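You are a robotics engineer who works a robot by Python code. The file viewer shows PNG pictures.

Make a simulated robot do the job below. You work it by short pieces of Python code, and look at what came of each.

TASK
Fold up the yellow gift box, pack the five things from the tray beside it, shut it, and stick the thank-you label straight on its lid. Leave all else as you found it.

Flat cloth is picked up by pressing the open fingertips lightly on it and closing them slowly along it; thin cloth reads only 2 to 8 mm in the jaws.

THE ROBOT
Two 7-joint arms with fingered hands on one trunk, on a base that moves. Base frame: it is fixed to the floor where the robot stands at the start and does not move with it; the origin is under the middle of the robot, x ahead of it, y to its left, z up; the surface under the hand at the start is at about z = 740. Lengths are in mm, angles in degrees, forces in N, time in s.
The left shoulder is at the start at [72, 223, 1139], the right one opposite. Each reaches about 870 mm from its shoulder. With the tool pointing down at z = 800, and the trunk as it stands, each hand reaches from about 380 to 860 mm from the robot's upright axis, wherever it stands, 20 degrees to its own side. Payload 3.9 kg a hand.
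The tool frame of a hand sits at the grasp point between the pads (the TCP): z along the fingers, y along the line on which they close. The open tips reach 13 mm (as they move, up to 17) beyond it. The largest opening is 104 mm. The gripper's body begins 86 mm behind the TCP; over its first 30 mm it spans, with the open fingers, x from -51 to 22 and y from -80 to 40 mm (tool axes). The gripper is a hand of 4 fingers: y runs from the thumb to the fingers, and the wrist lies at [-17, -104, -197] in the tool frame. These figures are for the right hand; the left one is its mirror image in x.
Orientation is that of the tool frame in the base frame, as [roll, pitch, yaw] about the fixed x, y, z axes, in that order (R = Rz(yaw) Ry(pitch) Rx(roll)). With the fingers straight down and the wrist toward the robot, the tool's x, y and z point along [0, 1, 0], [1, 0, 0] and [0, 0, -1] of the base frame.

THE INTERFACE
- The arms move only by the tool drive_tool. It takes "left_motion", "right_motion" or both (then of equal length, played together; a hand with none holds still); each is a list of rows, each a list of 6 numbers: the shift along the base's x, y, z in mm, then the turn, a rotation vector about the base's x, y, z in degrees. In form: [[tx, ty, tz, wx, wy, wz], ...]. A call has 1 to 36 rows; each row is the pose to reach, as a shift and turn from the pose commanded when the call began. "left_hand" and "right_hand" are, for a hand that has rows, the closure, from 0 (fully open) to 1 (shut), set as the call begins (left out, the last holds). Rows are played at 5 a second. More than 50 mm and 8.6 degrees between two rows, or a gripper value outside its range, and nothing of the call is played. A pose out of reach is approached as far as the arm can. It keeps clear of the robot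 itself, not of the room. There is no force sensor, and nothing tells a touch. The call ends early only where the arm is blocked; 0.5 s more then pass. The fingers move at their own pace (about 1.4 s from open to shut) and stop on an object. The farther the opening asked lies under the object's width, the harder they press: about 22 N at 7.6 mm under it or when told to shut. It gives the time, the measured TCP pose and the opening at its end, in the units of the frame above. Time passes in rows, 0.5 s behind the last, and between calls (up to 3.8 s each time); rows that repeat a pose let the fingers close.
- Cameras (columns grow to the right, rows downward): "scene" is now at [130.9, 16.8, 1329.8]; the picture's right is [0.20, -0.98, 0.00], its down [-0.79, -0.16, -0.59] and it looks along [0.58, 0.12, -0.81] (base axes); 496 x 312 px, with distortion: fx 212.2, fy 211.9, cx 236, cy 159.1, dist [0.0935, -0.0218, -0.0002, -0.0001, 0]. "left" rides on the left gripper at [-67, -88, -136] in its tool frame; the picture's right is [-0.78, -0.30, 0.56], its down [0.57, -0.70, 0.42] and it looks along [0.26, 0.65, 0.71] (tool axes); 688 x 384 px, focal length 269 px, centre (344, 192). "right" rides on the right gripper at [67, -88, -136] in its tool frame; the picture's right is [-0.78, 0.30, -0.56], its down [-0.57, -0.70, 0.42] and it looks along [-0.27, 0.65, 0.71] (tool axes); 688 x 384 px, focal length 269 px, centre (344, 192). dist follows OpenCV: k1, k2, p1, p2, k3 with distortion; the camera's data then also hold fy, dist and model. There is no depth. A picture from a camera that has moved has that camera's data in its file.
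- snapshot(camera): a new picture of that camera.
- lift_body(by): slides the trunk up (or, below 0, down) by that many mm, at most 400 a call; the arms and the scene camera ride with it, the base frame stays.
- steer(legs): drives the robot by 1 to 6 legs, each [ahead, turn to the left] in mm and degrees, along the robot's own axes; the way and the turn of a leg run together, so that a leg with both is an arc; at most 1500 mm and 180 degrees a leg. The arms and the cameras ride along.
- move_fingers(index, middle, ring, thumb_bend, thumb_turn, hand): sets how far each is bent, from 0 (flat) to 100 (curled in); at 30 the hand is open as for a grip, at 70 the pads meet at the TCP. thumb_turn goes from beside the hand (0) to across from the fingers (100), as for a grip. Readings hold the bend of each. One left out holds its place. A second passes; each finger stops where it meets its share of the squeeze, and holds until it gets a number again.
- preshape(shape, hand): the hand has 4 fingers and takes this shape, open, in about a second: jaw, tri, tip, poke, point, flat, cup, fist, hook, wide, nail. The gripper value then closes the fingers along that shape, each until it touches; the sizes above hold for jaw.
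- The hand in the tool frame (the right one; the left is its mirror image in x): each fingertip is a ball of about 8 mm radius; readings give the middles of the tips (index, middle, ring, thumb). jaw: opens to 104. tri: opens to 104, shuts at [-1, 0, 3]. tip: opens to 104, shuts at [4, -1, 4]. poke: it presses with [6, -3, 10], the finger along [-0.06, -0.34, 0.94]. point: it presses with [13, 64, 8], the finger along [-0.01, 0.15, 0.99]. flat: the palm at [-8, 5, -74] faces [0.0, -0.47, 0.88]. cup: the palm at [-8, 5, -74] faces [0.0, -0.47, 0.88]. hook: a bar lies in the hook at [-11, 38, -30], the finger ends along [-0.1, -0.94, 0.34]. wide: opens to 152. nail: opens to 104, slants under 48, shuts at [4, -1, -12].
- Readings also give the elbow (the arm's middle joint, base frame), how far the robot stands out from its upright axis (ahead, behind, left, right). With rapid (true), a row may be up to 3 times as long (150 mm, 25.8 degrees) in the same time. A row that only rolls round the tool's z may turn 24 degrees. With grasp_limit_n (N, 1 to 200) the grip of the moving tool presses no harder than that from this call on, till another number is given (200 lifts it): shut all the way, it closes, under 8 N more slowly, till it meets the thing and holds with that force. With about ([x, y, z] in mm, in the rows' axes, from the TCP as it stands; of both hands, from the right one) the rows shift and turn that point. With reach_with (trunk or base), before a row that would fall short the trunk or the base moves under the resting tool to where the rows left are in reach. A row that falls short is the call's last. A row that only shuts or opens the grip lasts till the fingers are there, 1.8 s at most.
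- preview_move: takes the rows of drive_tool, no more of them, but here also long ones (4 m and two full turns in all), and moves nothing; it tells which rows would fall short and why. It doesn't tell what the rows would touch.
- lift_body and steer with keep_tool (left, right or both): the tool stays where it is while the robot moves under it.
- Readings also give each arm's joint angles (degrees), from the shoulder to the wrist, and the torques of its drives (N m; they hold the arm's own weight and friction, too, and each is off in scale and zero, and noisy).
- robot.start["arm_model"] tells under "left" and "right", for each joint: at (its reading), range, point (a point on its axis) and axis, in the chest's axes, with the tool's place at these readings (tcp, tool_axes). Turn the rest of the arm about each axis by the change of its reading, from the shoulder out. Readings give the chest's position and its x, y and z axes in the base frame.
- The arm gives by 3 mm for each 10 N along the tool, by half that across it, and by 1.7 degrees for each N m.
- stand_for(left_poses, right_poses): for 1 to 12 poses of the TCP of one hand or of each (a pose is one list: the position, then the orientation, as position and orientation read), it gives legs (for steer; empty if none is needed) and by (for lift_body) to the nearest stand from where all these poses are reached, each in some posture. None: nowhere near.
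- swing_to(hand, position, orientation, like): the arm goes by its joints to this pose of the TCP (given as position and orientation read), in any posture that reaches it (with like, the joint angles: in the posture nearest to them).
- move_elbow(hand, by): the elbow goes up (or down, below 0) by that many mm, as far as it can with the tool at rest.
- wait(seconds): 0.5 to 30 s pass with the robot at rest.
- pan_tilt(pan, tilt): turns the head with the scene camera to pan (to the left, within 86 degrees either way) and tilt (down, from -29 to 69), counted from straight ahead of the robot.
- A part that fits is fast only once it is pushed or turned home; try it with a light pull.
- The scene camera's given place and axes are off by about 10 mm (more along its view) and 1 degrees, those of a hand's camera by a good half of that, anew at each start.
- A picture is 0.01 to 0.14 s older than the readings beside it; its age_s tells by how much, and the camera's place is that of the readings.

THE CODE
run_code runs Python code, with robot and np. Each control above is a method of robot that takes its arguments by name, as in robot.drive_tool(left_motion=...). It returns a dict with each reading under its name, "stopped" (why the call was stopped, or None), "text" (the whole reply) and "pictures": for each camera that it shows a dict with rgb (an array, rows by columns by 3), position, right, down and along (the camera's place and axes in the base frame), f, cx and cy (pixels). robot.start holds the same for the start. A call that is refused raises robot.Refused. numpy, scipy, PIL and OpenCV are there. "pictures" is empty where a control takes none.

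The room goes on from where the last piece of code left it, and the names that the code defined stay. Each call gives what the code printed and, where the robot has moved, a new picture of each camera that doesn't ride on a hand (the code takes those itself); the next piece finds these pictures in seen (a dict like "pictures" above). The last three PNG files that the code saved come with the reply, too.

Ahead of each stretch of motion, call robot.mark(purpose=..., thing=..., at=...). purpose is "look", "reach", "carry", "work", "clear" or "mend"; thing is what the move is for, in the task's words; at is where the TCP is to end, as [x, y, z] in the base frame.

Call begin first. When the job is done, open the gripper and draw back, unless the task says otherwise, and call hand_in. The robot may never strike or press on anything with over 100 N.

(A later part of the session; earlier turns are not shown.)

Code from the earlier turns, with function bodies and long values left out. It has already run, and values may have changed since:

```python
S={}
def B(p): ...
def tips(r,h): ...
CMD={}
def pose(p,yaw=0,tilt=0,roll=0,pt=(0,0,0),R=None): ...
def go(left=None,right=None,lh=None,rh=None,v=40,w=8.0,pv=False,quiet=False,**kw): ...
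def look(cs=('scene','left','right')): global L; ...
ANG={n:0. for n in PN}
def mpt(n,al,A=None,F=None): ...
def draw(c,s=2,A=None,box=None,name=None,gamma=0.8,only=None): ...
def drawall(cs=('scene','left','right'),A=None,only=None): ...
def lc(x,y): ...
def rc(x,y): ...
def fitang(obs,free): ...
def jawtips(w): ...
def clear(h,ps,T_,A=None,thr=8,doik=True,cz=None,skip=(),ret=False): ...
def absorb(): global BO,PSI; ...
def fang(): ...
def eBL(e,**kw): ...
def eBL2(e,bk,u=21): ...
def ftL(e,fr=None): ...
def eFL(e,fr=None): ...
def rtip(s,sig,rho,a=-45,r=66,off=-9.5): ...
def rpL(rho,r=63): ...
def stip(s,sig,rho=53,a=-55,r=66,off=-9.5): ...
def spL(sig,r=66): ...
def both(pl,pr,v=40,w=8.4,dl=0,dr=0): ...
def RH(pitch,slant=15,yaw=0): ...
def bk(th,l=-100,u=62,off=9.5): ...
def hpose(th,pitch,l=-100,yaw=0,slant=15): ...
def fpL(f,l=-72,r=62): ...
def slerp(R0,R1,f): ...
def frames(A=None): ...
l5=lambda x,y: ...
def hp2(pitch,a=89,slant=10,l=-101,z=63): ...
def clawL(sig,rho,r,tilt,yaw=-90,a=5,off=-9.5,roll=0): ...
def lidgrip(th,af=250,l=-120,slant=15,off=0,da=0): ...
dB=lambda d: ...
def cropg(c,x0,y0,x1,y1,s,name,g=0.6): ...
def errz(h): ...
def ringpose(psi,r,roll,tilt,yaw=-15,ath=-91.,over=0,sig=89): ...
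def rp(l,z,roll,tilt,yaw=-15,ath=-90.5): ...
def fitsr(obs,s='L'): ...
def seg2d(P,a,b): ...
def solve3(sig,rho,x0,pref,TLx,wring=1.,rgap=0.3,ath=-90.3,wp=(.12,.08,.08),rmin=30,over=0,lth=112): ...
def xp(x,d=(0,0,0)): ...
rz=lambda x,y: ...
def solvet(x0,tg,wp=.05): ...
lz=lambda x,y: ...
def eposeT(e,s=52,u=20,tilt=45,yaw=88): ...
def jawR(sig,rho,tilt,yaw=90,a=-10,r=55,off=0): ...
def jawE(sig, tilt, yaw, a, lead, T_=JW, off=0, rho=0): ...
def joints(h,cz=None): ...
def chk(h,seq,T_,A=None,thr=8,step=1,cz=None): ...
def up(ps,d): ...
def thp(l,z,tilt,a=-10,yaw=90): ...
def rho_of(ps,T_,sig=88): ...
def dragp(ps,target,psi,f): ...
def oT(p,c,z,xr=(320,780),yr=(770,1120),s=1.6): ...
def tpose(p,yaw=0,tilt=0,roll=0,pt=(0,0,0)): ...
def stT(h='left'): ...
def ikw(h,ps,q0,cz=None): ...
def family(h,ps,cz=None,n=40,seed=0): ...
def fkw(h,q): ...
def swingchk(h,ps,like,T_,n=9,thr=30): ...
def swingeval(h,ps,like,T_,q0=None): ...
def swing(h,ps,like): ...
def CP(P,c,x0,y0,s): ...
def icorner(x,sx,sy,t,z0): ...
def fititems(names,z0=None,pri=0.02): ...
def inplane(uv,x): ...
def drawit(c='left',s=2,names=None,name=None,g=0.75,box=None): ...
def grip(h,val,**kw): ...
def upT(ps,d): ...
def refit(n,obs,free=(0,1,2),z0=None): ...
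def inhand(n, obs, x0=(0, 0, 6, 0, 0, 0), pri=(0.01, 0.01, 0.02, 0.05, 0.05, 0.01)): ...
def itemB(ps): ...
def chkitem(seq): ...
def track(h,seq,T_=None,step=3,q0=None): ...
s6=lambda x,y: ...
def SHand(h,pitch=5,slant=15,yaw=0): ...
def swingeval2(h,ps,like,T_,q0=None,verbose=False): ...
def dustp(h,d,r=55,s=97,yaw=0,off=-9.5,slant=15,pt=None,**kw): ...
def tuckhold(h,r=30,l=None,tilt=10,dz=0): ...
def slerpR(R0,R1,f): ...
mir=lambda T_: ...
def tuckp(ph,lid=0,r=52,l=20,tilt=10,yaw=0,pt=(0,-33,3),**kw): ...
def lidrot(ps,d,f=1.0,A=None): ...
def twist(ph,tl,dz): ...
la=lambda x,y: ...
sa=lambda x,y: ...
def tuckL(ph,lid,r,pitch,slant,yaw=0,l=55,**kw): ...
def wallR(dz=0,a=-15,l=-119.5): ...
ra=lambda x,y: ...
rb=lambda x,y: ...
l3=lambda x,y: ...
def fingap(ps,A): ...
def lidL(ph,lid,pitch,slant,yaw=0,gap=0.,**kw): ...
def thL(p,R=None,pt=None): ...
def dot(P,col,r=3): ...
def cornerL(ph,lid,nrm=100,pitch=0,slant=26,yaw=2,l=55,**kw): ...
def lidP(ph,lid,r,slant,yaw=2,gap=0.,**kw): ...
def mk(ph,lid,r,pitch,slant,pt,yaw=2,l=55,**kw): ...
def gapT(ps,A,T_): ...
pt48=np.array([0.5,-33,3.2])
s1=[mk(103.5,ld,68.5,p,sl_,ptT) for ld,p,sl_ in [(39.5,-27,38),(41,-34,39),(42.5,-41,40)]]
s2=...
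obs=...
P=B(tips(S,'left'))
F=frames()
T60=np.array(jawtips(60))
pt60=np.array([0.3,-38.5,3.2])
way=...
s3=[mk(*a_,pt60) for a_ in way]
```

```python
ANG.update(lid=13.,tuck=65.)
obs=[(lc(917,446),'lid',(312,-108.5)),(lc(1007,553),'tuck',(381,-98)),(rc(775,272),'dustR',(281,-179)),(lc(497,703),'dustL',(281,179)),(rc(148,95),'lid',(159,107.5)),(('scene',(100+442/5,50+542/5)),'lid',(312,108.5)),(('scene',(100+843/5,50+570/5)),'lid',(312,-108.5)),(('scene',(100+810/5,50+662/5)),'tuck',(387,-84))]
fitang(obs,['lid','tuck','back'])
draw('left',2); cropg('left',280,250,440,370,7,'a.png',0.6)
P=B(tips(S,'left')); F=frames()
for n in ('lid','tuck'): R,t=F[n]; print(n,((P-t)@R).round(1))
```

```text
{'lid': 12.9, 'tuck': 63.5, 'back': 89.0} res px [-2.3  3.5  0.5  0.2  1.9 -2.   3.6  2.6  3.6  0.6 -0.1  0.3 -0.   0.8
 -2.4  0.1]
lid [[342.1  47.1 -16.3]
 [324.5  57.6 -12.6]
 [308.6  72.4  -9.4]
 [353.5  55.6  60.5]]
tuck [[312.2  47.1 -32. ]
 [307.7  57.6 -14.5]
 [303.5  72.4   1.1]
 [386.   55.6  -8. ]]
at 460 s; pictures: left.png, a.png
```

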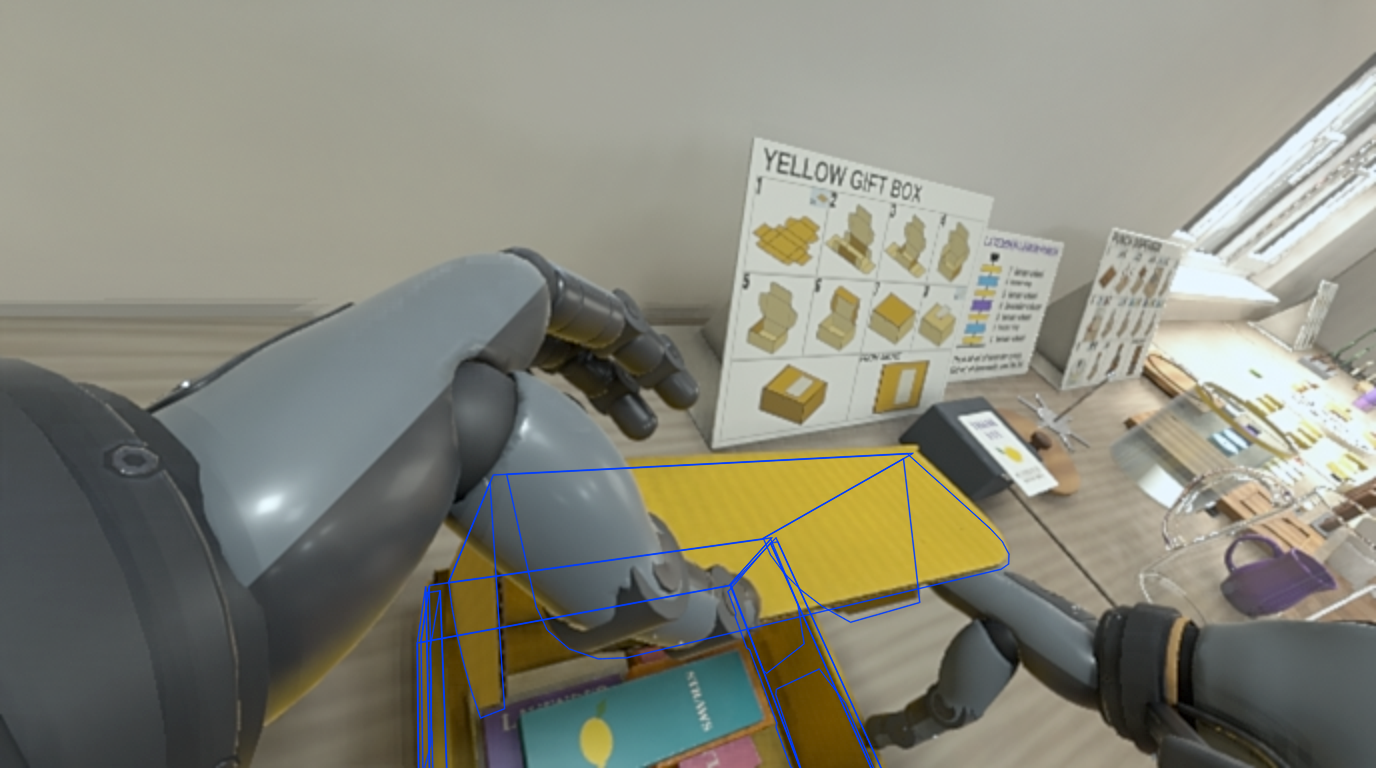

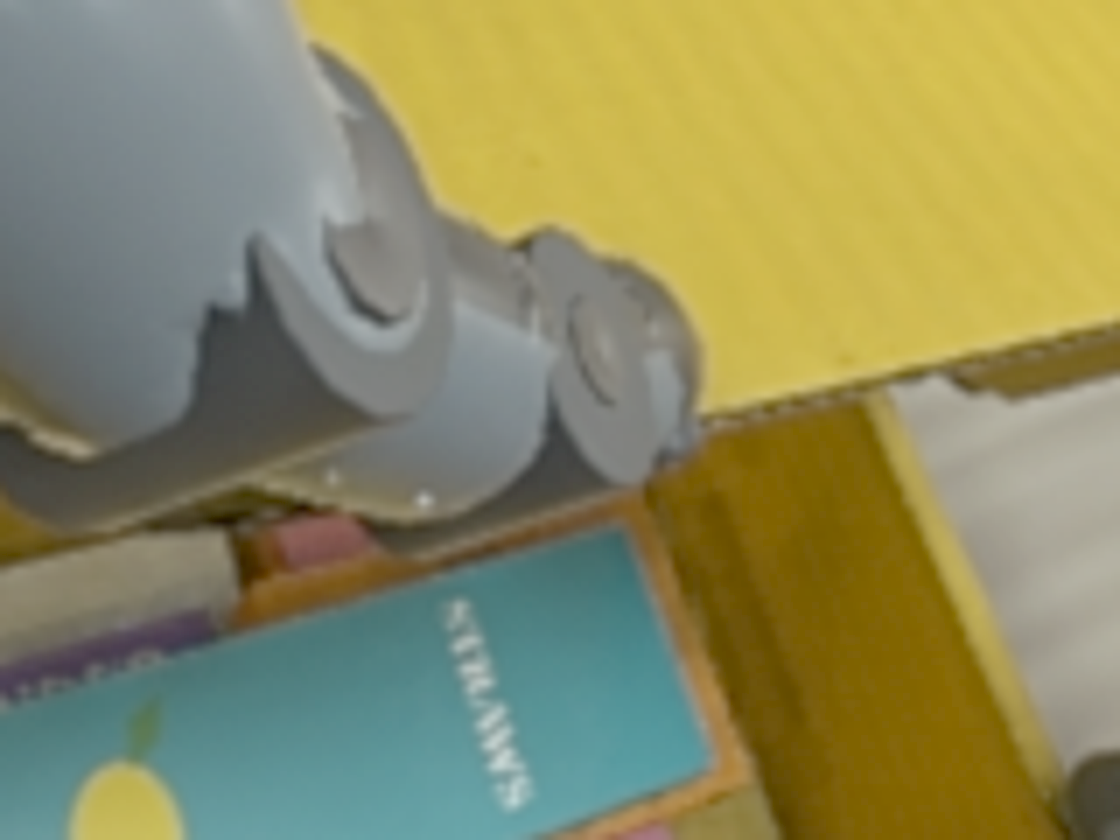

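```python
RL2=SHand('left',2,32,2)
pth=[pose(p,R=RL2,pt=pt60) for p in [(-38,55,264),(-56,55,276),(-48,55,294),(-24,55,288),(-12,55,268)]]
robot.mark(purpose='mend',thing='tuck of the gift box lid',at=pth[-1][0].tolist())
go(left=pth,v=40)
look(['scene','left','right']); ANG.update(lid=22.,tuck=45.); drawall()
```

```text
t 461.3 rows 5 chest z 1218.9
 left B=[ 24.6  55.5 267.2] err=[-2.  -0.7 -1.4] rot=[-0.1  0.  -0. ] w=59.2 wide bend=[47.0, 47.0, 47.0, 48.0, 100.0]
   q=[3.5, 29.2, -10.8, 129.3, 61.8, -63.5, 45.8] tq=[8.4, 5.08, 5.16, 7.49, -0.04, 0.74, -0.2]
   tipsB=[[61.6, 45.8, 272.2], [61.9, 56.5, 254.2], [62.2, 71.3, 238.0], [-14.4, 55.7, 266.3]]
 right B=[ -16.7 -125.3   96.1] err=[-1.5  0.4  6.6] rot=[0.5 0.6 0.4] w=64.1 jaw bend=[46.0, 46.0, 45.0, 45.0, 99.0]
   q=[-8.5, 32.2, -40.8, 129.1, -8.1, -72.7, 71.3] tq=[2.63, 1.18, 0.47, 2.61, -0.32, -0.15, -0.38]
   tipsB=[[23.6, -119.6, 93.5], [21.4, -140.7, 89.0], [18.8, -162.1, 86.4], [-57.5, -118.9, 94.5]]
at 461 s; pictures: scene, scene.png, left.png, right.png
```

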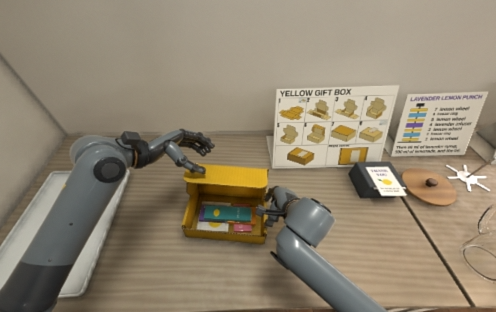

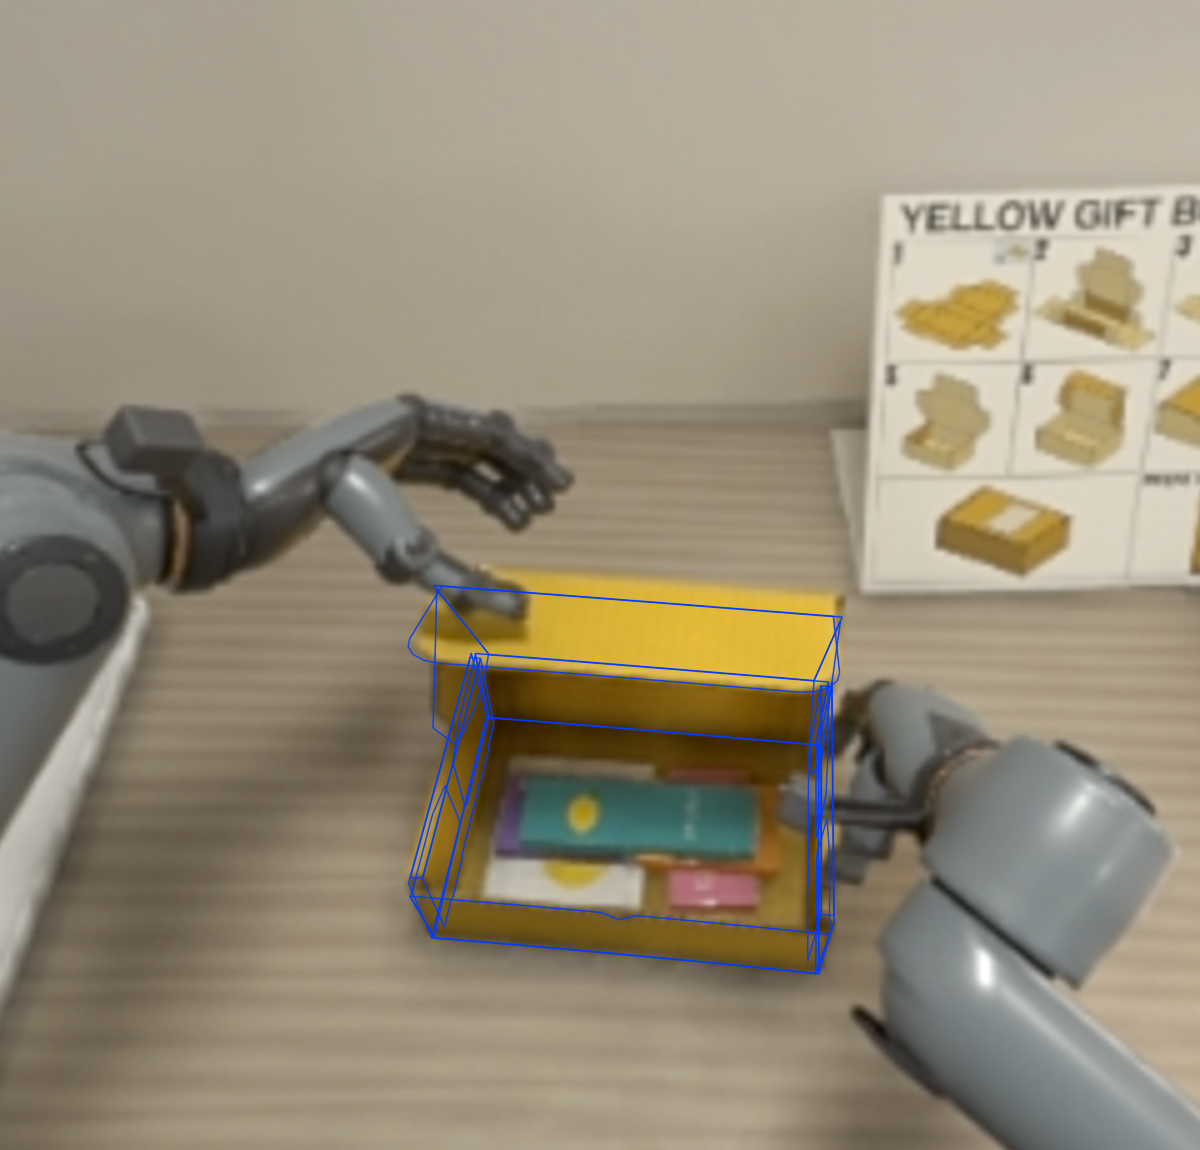

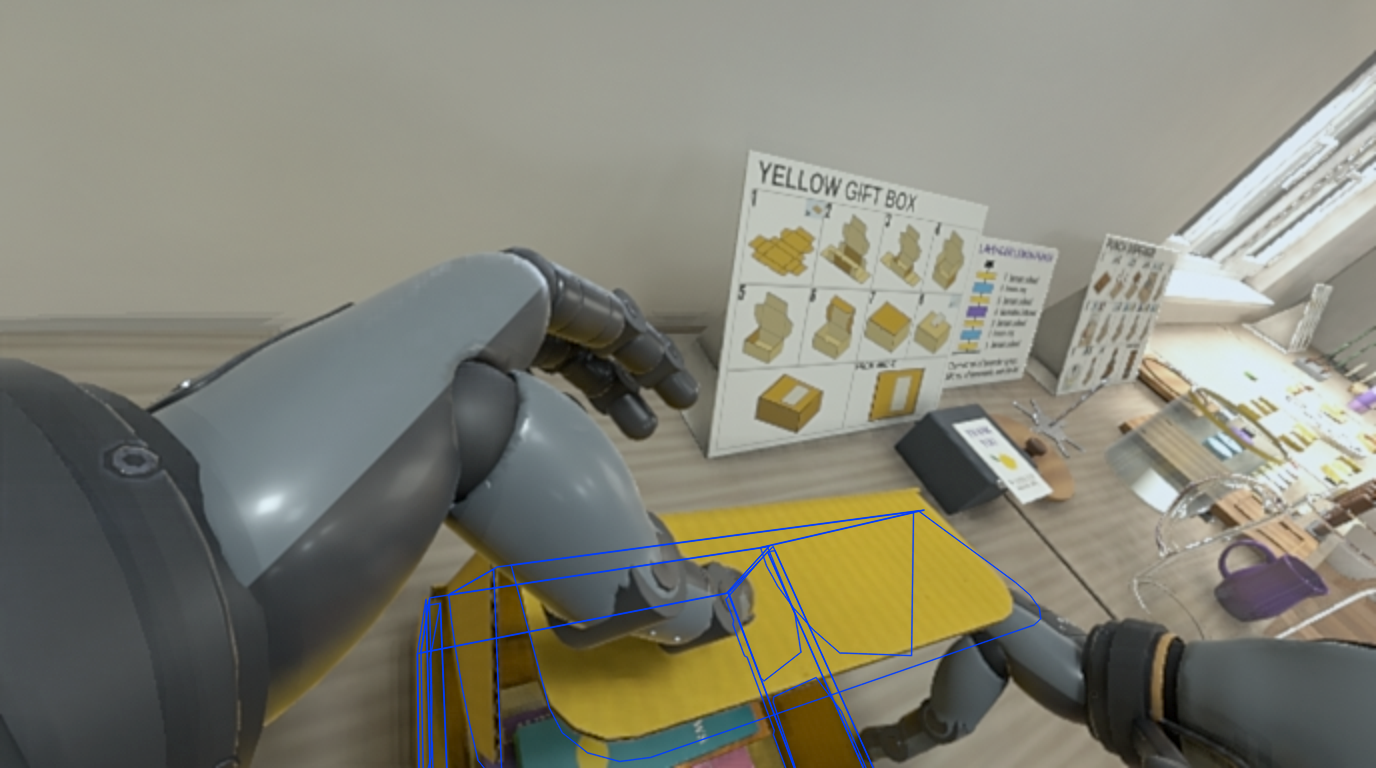

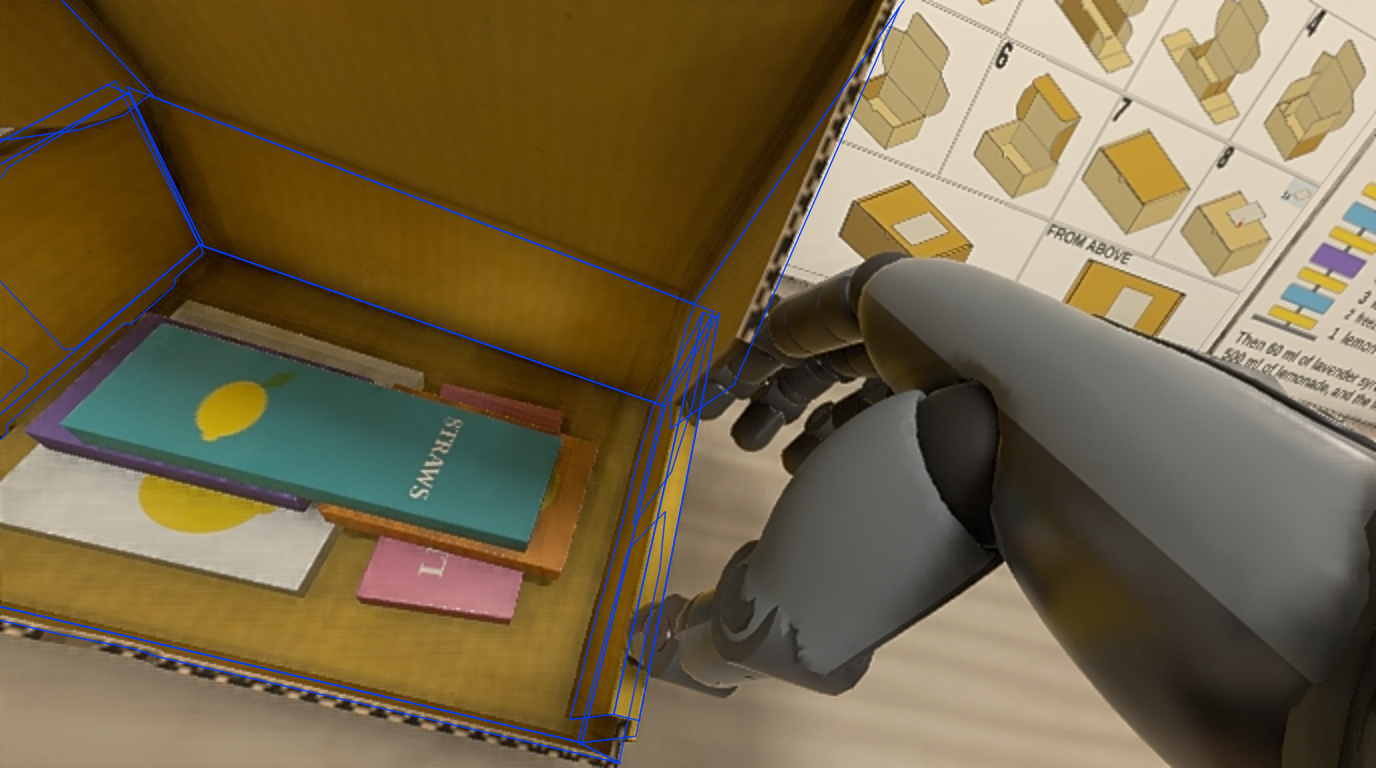

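```python
ANG.update(lid=18.,tuck=56.)
obs=[(lc(919,489),'lid',(312,-108.5)),(lc(1010,610),'tuck',(381,-98)),(rc(748,345),'dustR',(281,-179)),(lc(580,731),'tuck',(381,98)),(('scene',(100+843/5,50+597/5)),'lid',(312,-108.5)),(('scene',(100+808/5,50+692/5)),'tuck',(387,-84))]
fitang(obs,['lid','tuck'])
ptT=np.array(S['left_fingertips'][3]); T59=np.array(mir(S['left_fingertips'])); pt60=np.array([0.2,-38.3,3.3]); print(ptT)
l0,t0=ANG['lid'],ANG['tuck']; ANG['back']=89.
way=[(t0-4,l0,52,2,32),(t0+1,l0+1.5,52,1,32),(t0+5,l0+8,51,-3,33),(70,34,50,-9,35),(80,42,48.5,-16,37),(90,48,47,-22,39),(98,53,46,-27,41),(102,58,45.5,-32,43)]
s4=[mk(*a_,pt60) for a_ in way]
for a_,(ps,A) in zip(way,s4): print(np.round(a_),B(ps[0]+ps[1]@pt60).round(),gapT(ps,A,T59),mpt('tuck',(387,0),A).round())
robot.mark(purpose='work',thing='tuck and lid of the gift box',at=s4[-1][0][0].tolist())
go(left=[p for p,A in s4],v=26)
look(['scene','left','right']); ANG.update(lid=58.,tuck=102.); drawall()
```

```text
{'lid': 18.6, 'tuck': 58.0} res px [-0.6  1.7  3.  -3.1  1.6 -1.9 -2.3  3.1 -0.2  0.6 -2.3  0.3]
[  1.3 -38.9   2.2]
[54. 19. 52.  2. 32.] [-13.  55. 255.] (array([27.2, 22.1, 17.5]), array([175., 158., 142.])) [-38.   0. 253.]
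[59. 20. 52.  1. 32.] [-19.  55. 248.] (array([23.8, 18.6, 13.8]), array([171., 154., 138.])) [-44.   0. 243.]
[63. 27. 51. -3. 33.] [-37.  55. 232.] (array([21.5, 15.6, 10.2]), array([164., 148., 133.])) [-62.   0. 223.]
[70 34 50 -9 35] [-55.  55. 209.] (array([18.3, 12.1,  6.5]), array([157., 141., 126.])) [-77.   0. 194.]
[ 80.  42.  48. -16.  37.] [-68.  55. 181.] (array([15.4,  9.1,  3.5]), array([147., 131., 118.])) [-86.   0. 159.]
[ 90  48  47 -22  39] [-72.  55. 159.] (array([14.4,  8.3,  2.9]), array([139., 123., 110.])) [-84.   0. 132.]
[ 98  53  46 -27  41] [-73.  55. 141.] (array([14.5,  8.5,  3.4]), array([132., 117., 104.])) [-79.   0. 111.]
[102.  58.  46. -32.  43.] [-74.  55. 126.] (array([14.8,  9. ,  4.1]), array([129., 114., 102.])) [-76.   0.  95.]
t 463.7 rows 10 chest z 1218.6
 left B=[-43.3  56.6 148.9] err=[-0.1  0.   0.3] rot=[-0.1  0.   0.3] w=60.2 wide bend=[47.0, 47.0, 47.0, 47.0, 99.0]
   q=[-25.0, 30.1, -17.8, 130.4, 75.2, -24.6, -17.0] tq=[2.35, 3.38, 4.18, 8.44, -0.23, 0.83, -0.34]
   tipsB=[[-14.6, 46.3, 172.4], [-5.4, 60.0, 159.5], [2.3, 77.4, 148.5], [-76.2, 54.5, 127.2]]
 right B=[ -17.2 -125.3   95.9] err=[-2.   0.4  6.4] rot=[0.5 0.5 0.3] w=62.5 jaw bend=[46.0, 46.0, 45.0, 46.0, 99.0]
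   q=[-8.5, 32.2, -40.8, 129.1, -8.2, -72.7, 71.3] tq=[2.53, 1.49, 0.7, 3.08, -0.37, -0.08, -0.37]
   tipsB=[[23.1, -119.7, 93.4], [20.9, -140.8, 88.9], [18.3, -162.2, 86.2], [-58.0, -118.9, 94.3]]
at 464 s; pictures: scene, scene.png, left.png, right.png
```

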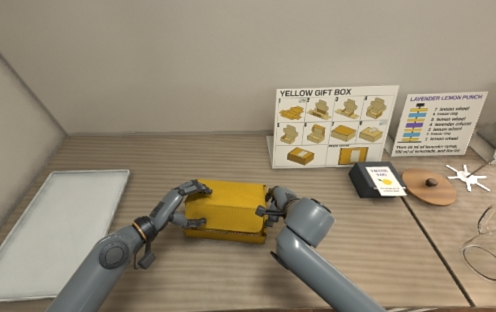

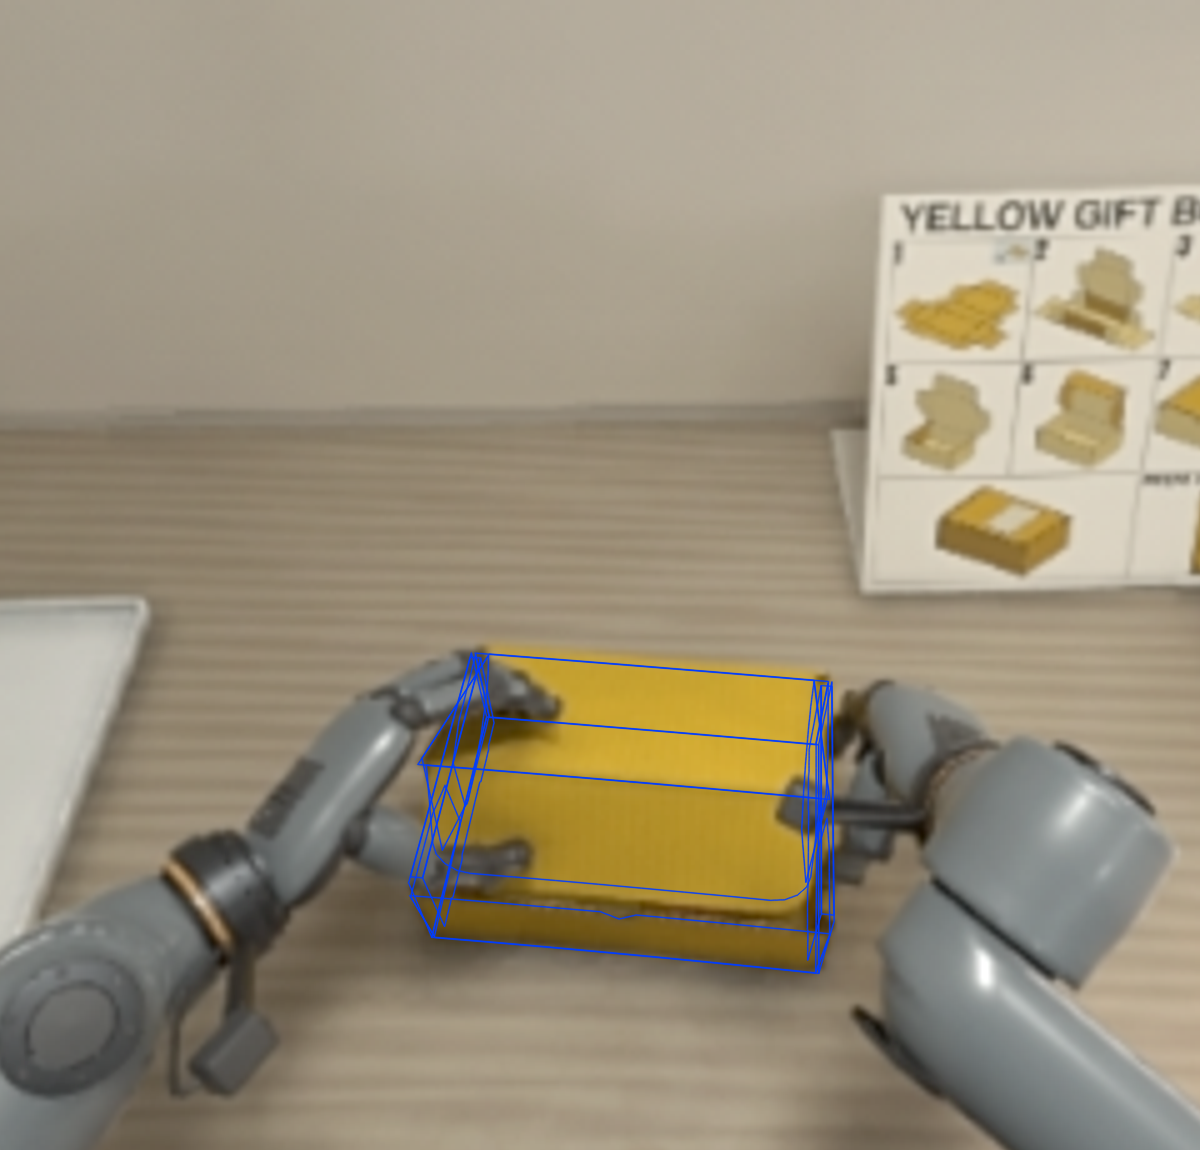

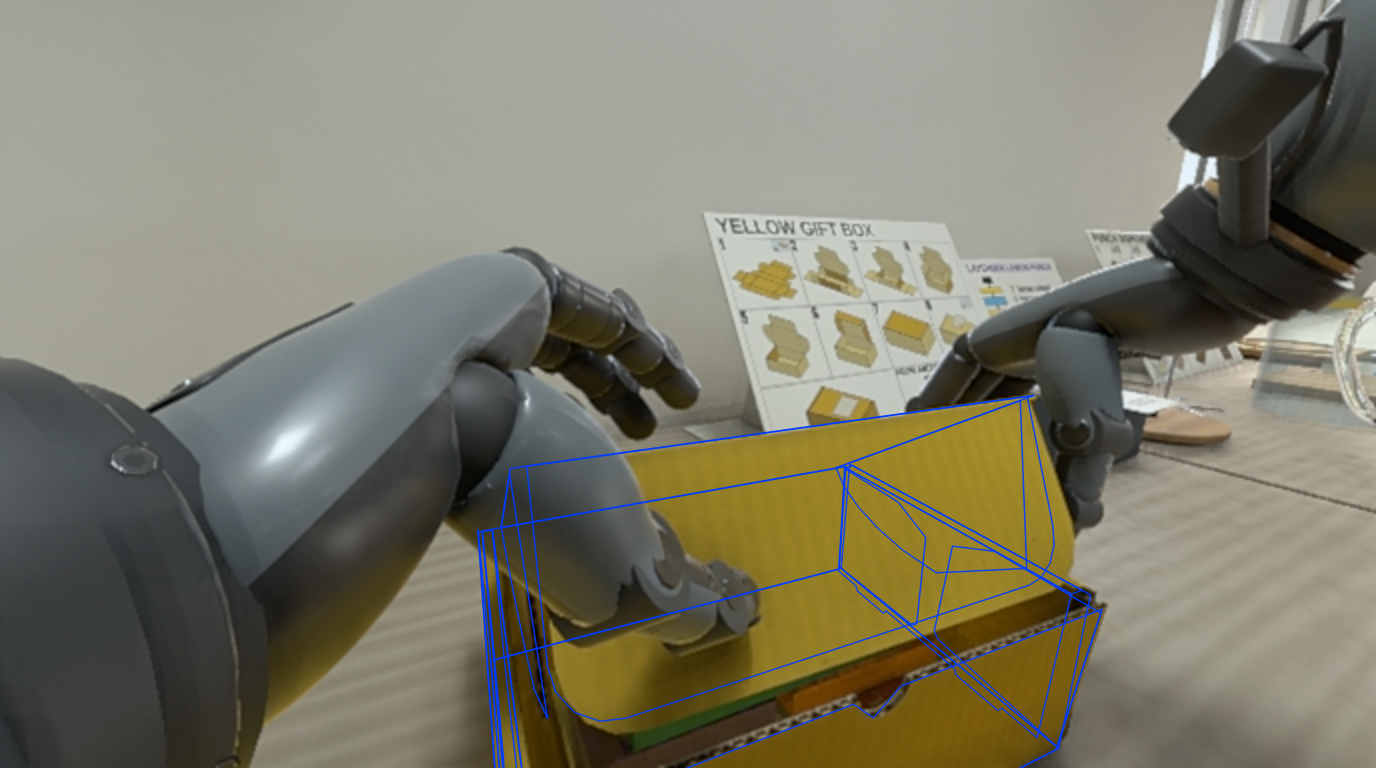

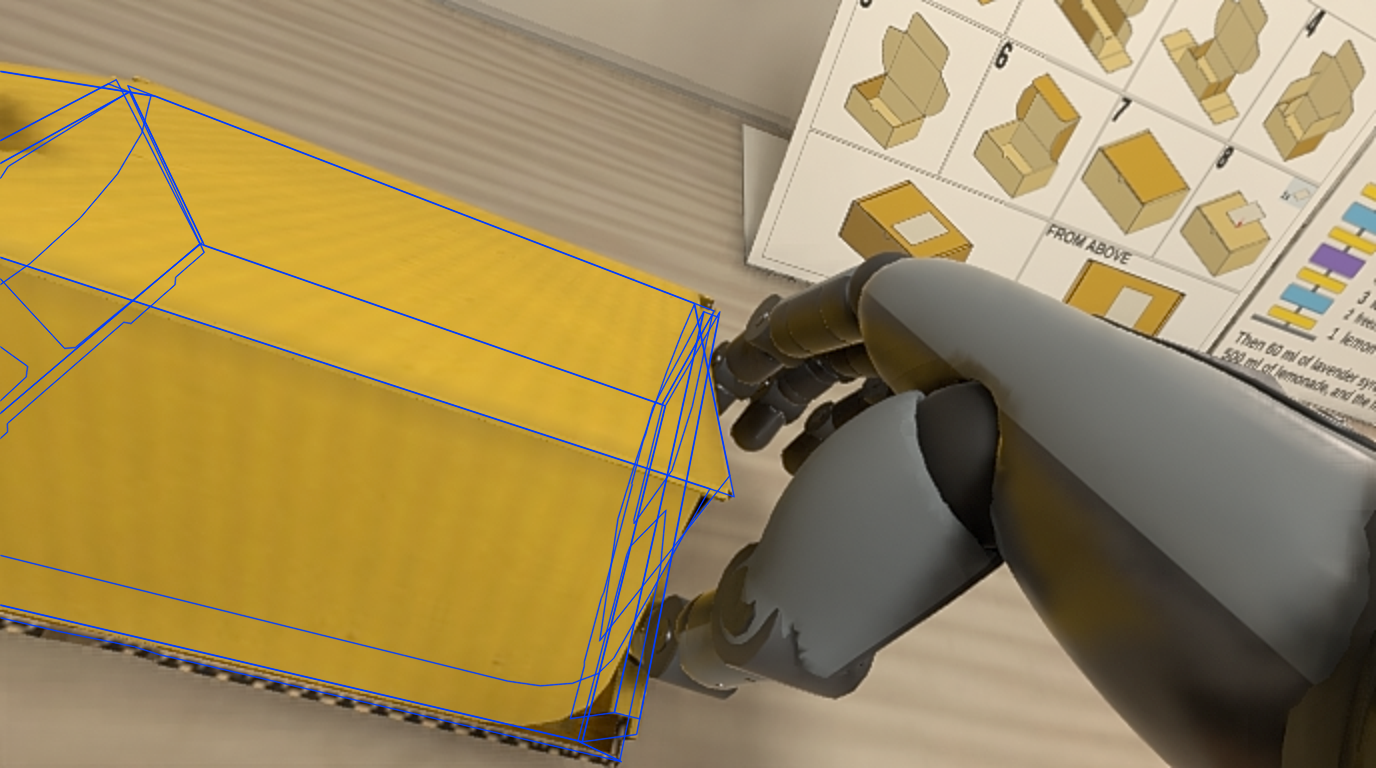

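```python
ANG.update(back=85.,lid=63.,tuck=92.)
obs=[(lc(1031,396),'lid',(312,-108.5)),(rc(730,497),'lid',(312,-108.5)),(rc(700,494),'tuck',(314,-104)),(rc(530,726),'tuck',(387,-84)),(lc(1071,574),'tuck',(377,-101.5)),(lc(625,735),'tuck',(387,84)),
(lc(1105,605),'front',(-158,-118)),(rc(616,765),'front',(-158,-118)),(rc(135,77),'back',(158,118)),(rc(712,299),'back',(158,-118))]
fitang(obs,['lid','tuck','back','front'])
draw('left',2); draw('right',2)
P=B(tips(S,'left')); F=frames()
for n in ('lid','tuck'): R,t=F[n]; print(n,((P-t)@R).round(1))
print(mpt('tuck',(387,55)).round(1),mpt('front',(-158,55)).round(1))
```

```text
{'lid': 62.6, 'tuck': 93.0, 'back': 86.0, 'front': 84.9} res px [ -1.2   3.2  -1.8  -0.8  -0.5   1.2 -17.1  -5.6  -1.9  -7.7   4.    1.
  -0.6   2.5   2.   -0.1   0.7   2.    1.5   2.7]
lid [[292.   46.3 -26.2]
 [277.5  60.  -19.9]
 [265.2  77.4 -14.6]
 [321.   54.5  44.6]]
tuck [[289.6  46.3  23.8]
 [296.6  60.   38. ]
 [302.6  77.4  50. ]
 [358.6  54.5  -8.9]]
[-83.3  55.4  95.3] [-86.7  55.4  80.8]
at 464 s; pictures: left.png, right.png
```

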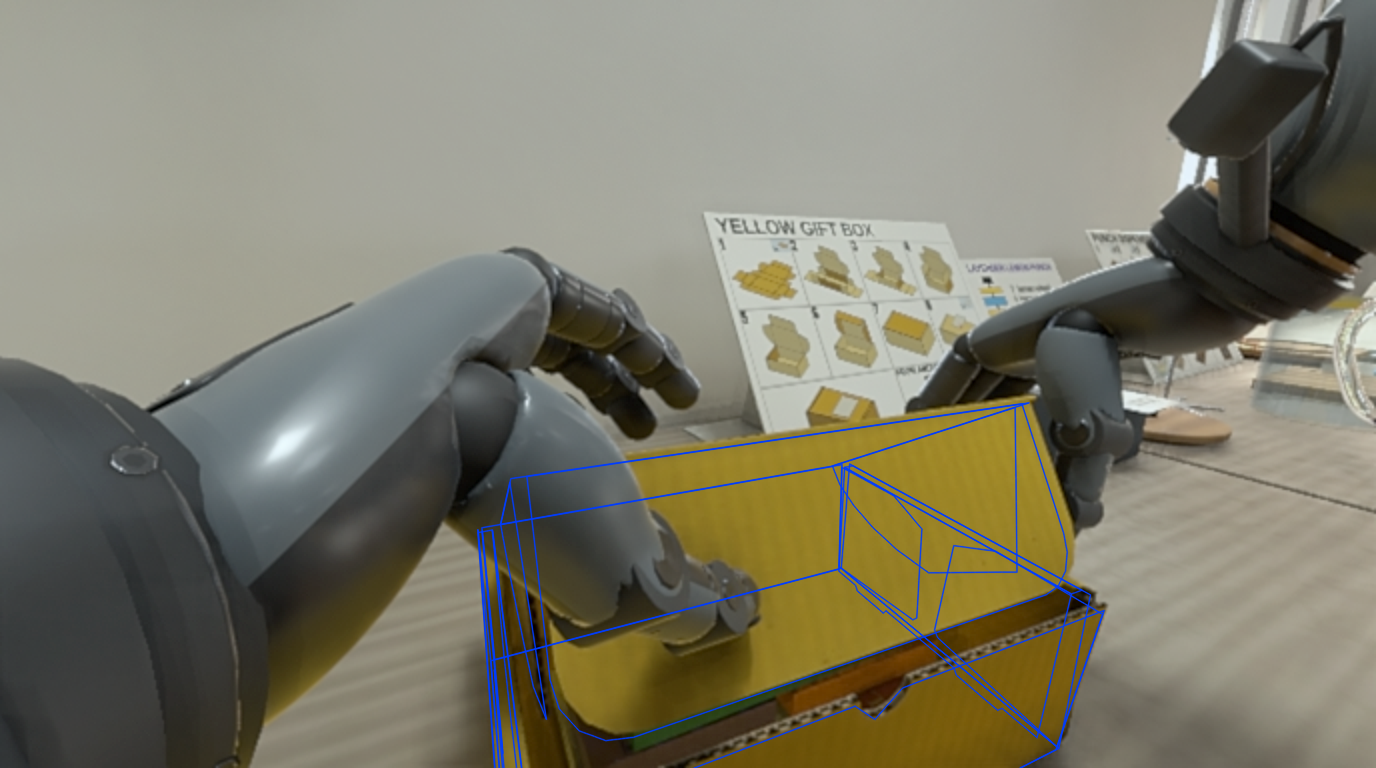

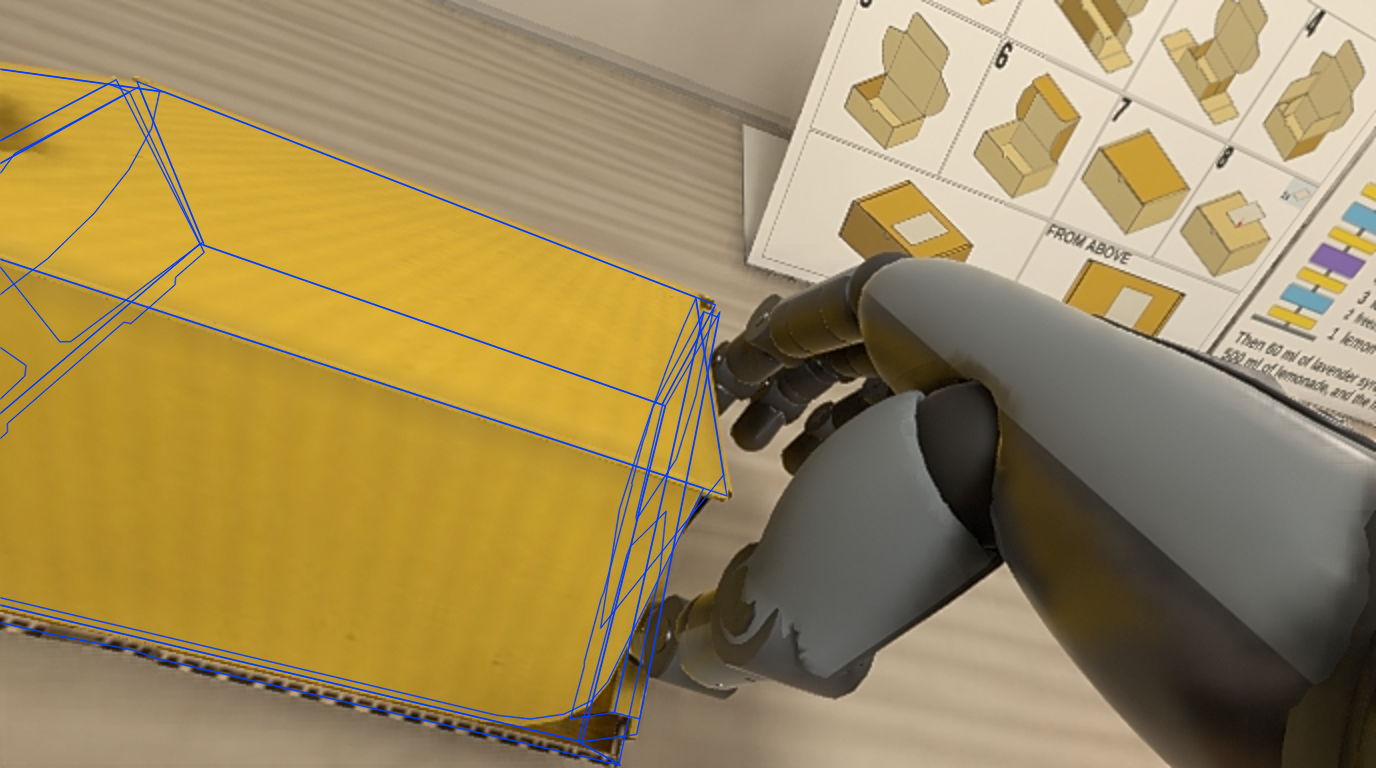

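```python
ptT=np.array(S['left_fingertips'][3]); T59=np.array(mir(S['left_fingertips']))
off=B(tips(S,'left')[3])-B(CMD['left'][0]+CMD['left'][1]@ptT); print(ptT,off.round(1))
way=[(98,63,44,-33,43),(100.5,65,44,-35,43.5),(100.5,68,44,-38,44),(99.5,71,44,-41,45),(98.5,73.5,44,-43,45.5)]
s5=[mk(*a_,ptT) for a_ in way]
for a_,(ps,A) in zip(way,s5): print(a_,B(ps[0]+ps[1]@ptT).round(1),gapT(ps,A,T59),mpt('tuck',(387,0),A).round(),clear('left',ps,T59,A,thr=9,doik=False,skip=('lid','tuck')))
robot.mark(purpose='work',thing='tuck and lid of the gift box',at=s5[-1][0][0].tolist())
go(left=[p for p,A in s5],v=26)
look(['scene','left','right']); ANG.update(lid=73.5,tuck=98.5); drawall()
```

```text
[ -1.3 -39.3   3. ] [-0.1 -0.2  0.3]
(98, 63, 44, -33, 43) [-74.   55.4 123.7] (array([16.3, 10.2,  5. ]), array([129., 115., 102.])) [-77.   0.  91.] 
(100.5, 65, 44, -35, 43.5) [-73.7  55.4 117.1] (array([16.1, 10.1,  5. ]), array([127., 113., 101.])) [-75.   0.  84.] 
(100.5, 68, 44, -38, 44) [-75.4  55.4 108.7] (array([16.1, 10.2,  5.1]), array([127., 113., 101.])) [-75.   0.  76.] 
(99.5, 71, 44, -41, 45) [-77.3  55.4 100.6] (array([16.1, 10.2,  5.3]), array([128., 114., 102.])) [-75.   0.  68.] 
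(98.5, 73.5, 44, -43, 45.5) [-78.8  55.4  93.8] (array([15.9,  9.9,  4.9]), array([128., 114., 102.])) [-76.   0.  61.] front+thumbT:6
t 465.2 rows 5 chest z 1218.4
 left B=[-52.2  58.3 122. ] err=[-1.5  0.8  0.5] rot=[-0.   0.2 -0.1] w=59.0 wide bend=[47.0, 47.0, 47.0, 47.0, 100.0]
   q=[-28.2, 23.8, -12.5, 123.5, 104.6, -28.7, -57.2] tq=[2.88, 3.09, 3.65, 8.0, 0.35, 0.34, -0.26]
   tipsB=[[-28.2, 47.8, 150.3], [-17.1, 62.0, 139.7], [-7.8, 79.8, 130.8], [-78.7, 57.9, 93.8]]
 right B=[ -16.8 -125.4   96.3] err=[-1.6  0.3  6.8] rot=[0.5 0.5 0.3] w=66.1 jaw bend=[46.0, 46.0, 45.0, 44.0, 99.0]
   q=[-8.4, 32.2, -40.8, 129.2, -8.1, -72.8, 71.3] tq=[1.93, 1.3, 0.46, 2.79, -0.17, -0.11, -0.41]
   tipsB=[[23.6, -119.8, 93.8], [21.3, -140.8, 89.3], [18.7, -162.3, 86.6], [-57.5, -119.0, 94.7]]
at 465 s; pictures: scene, scene.png, left.png, right.png
```

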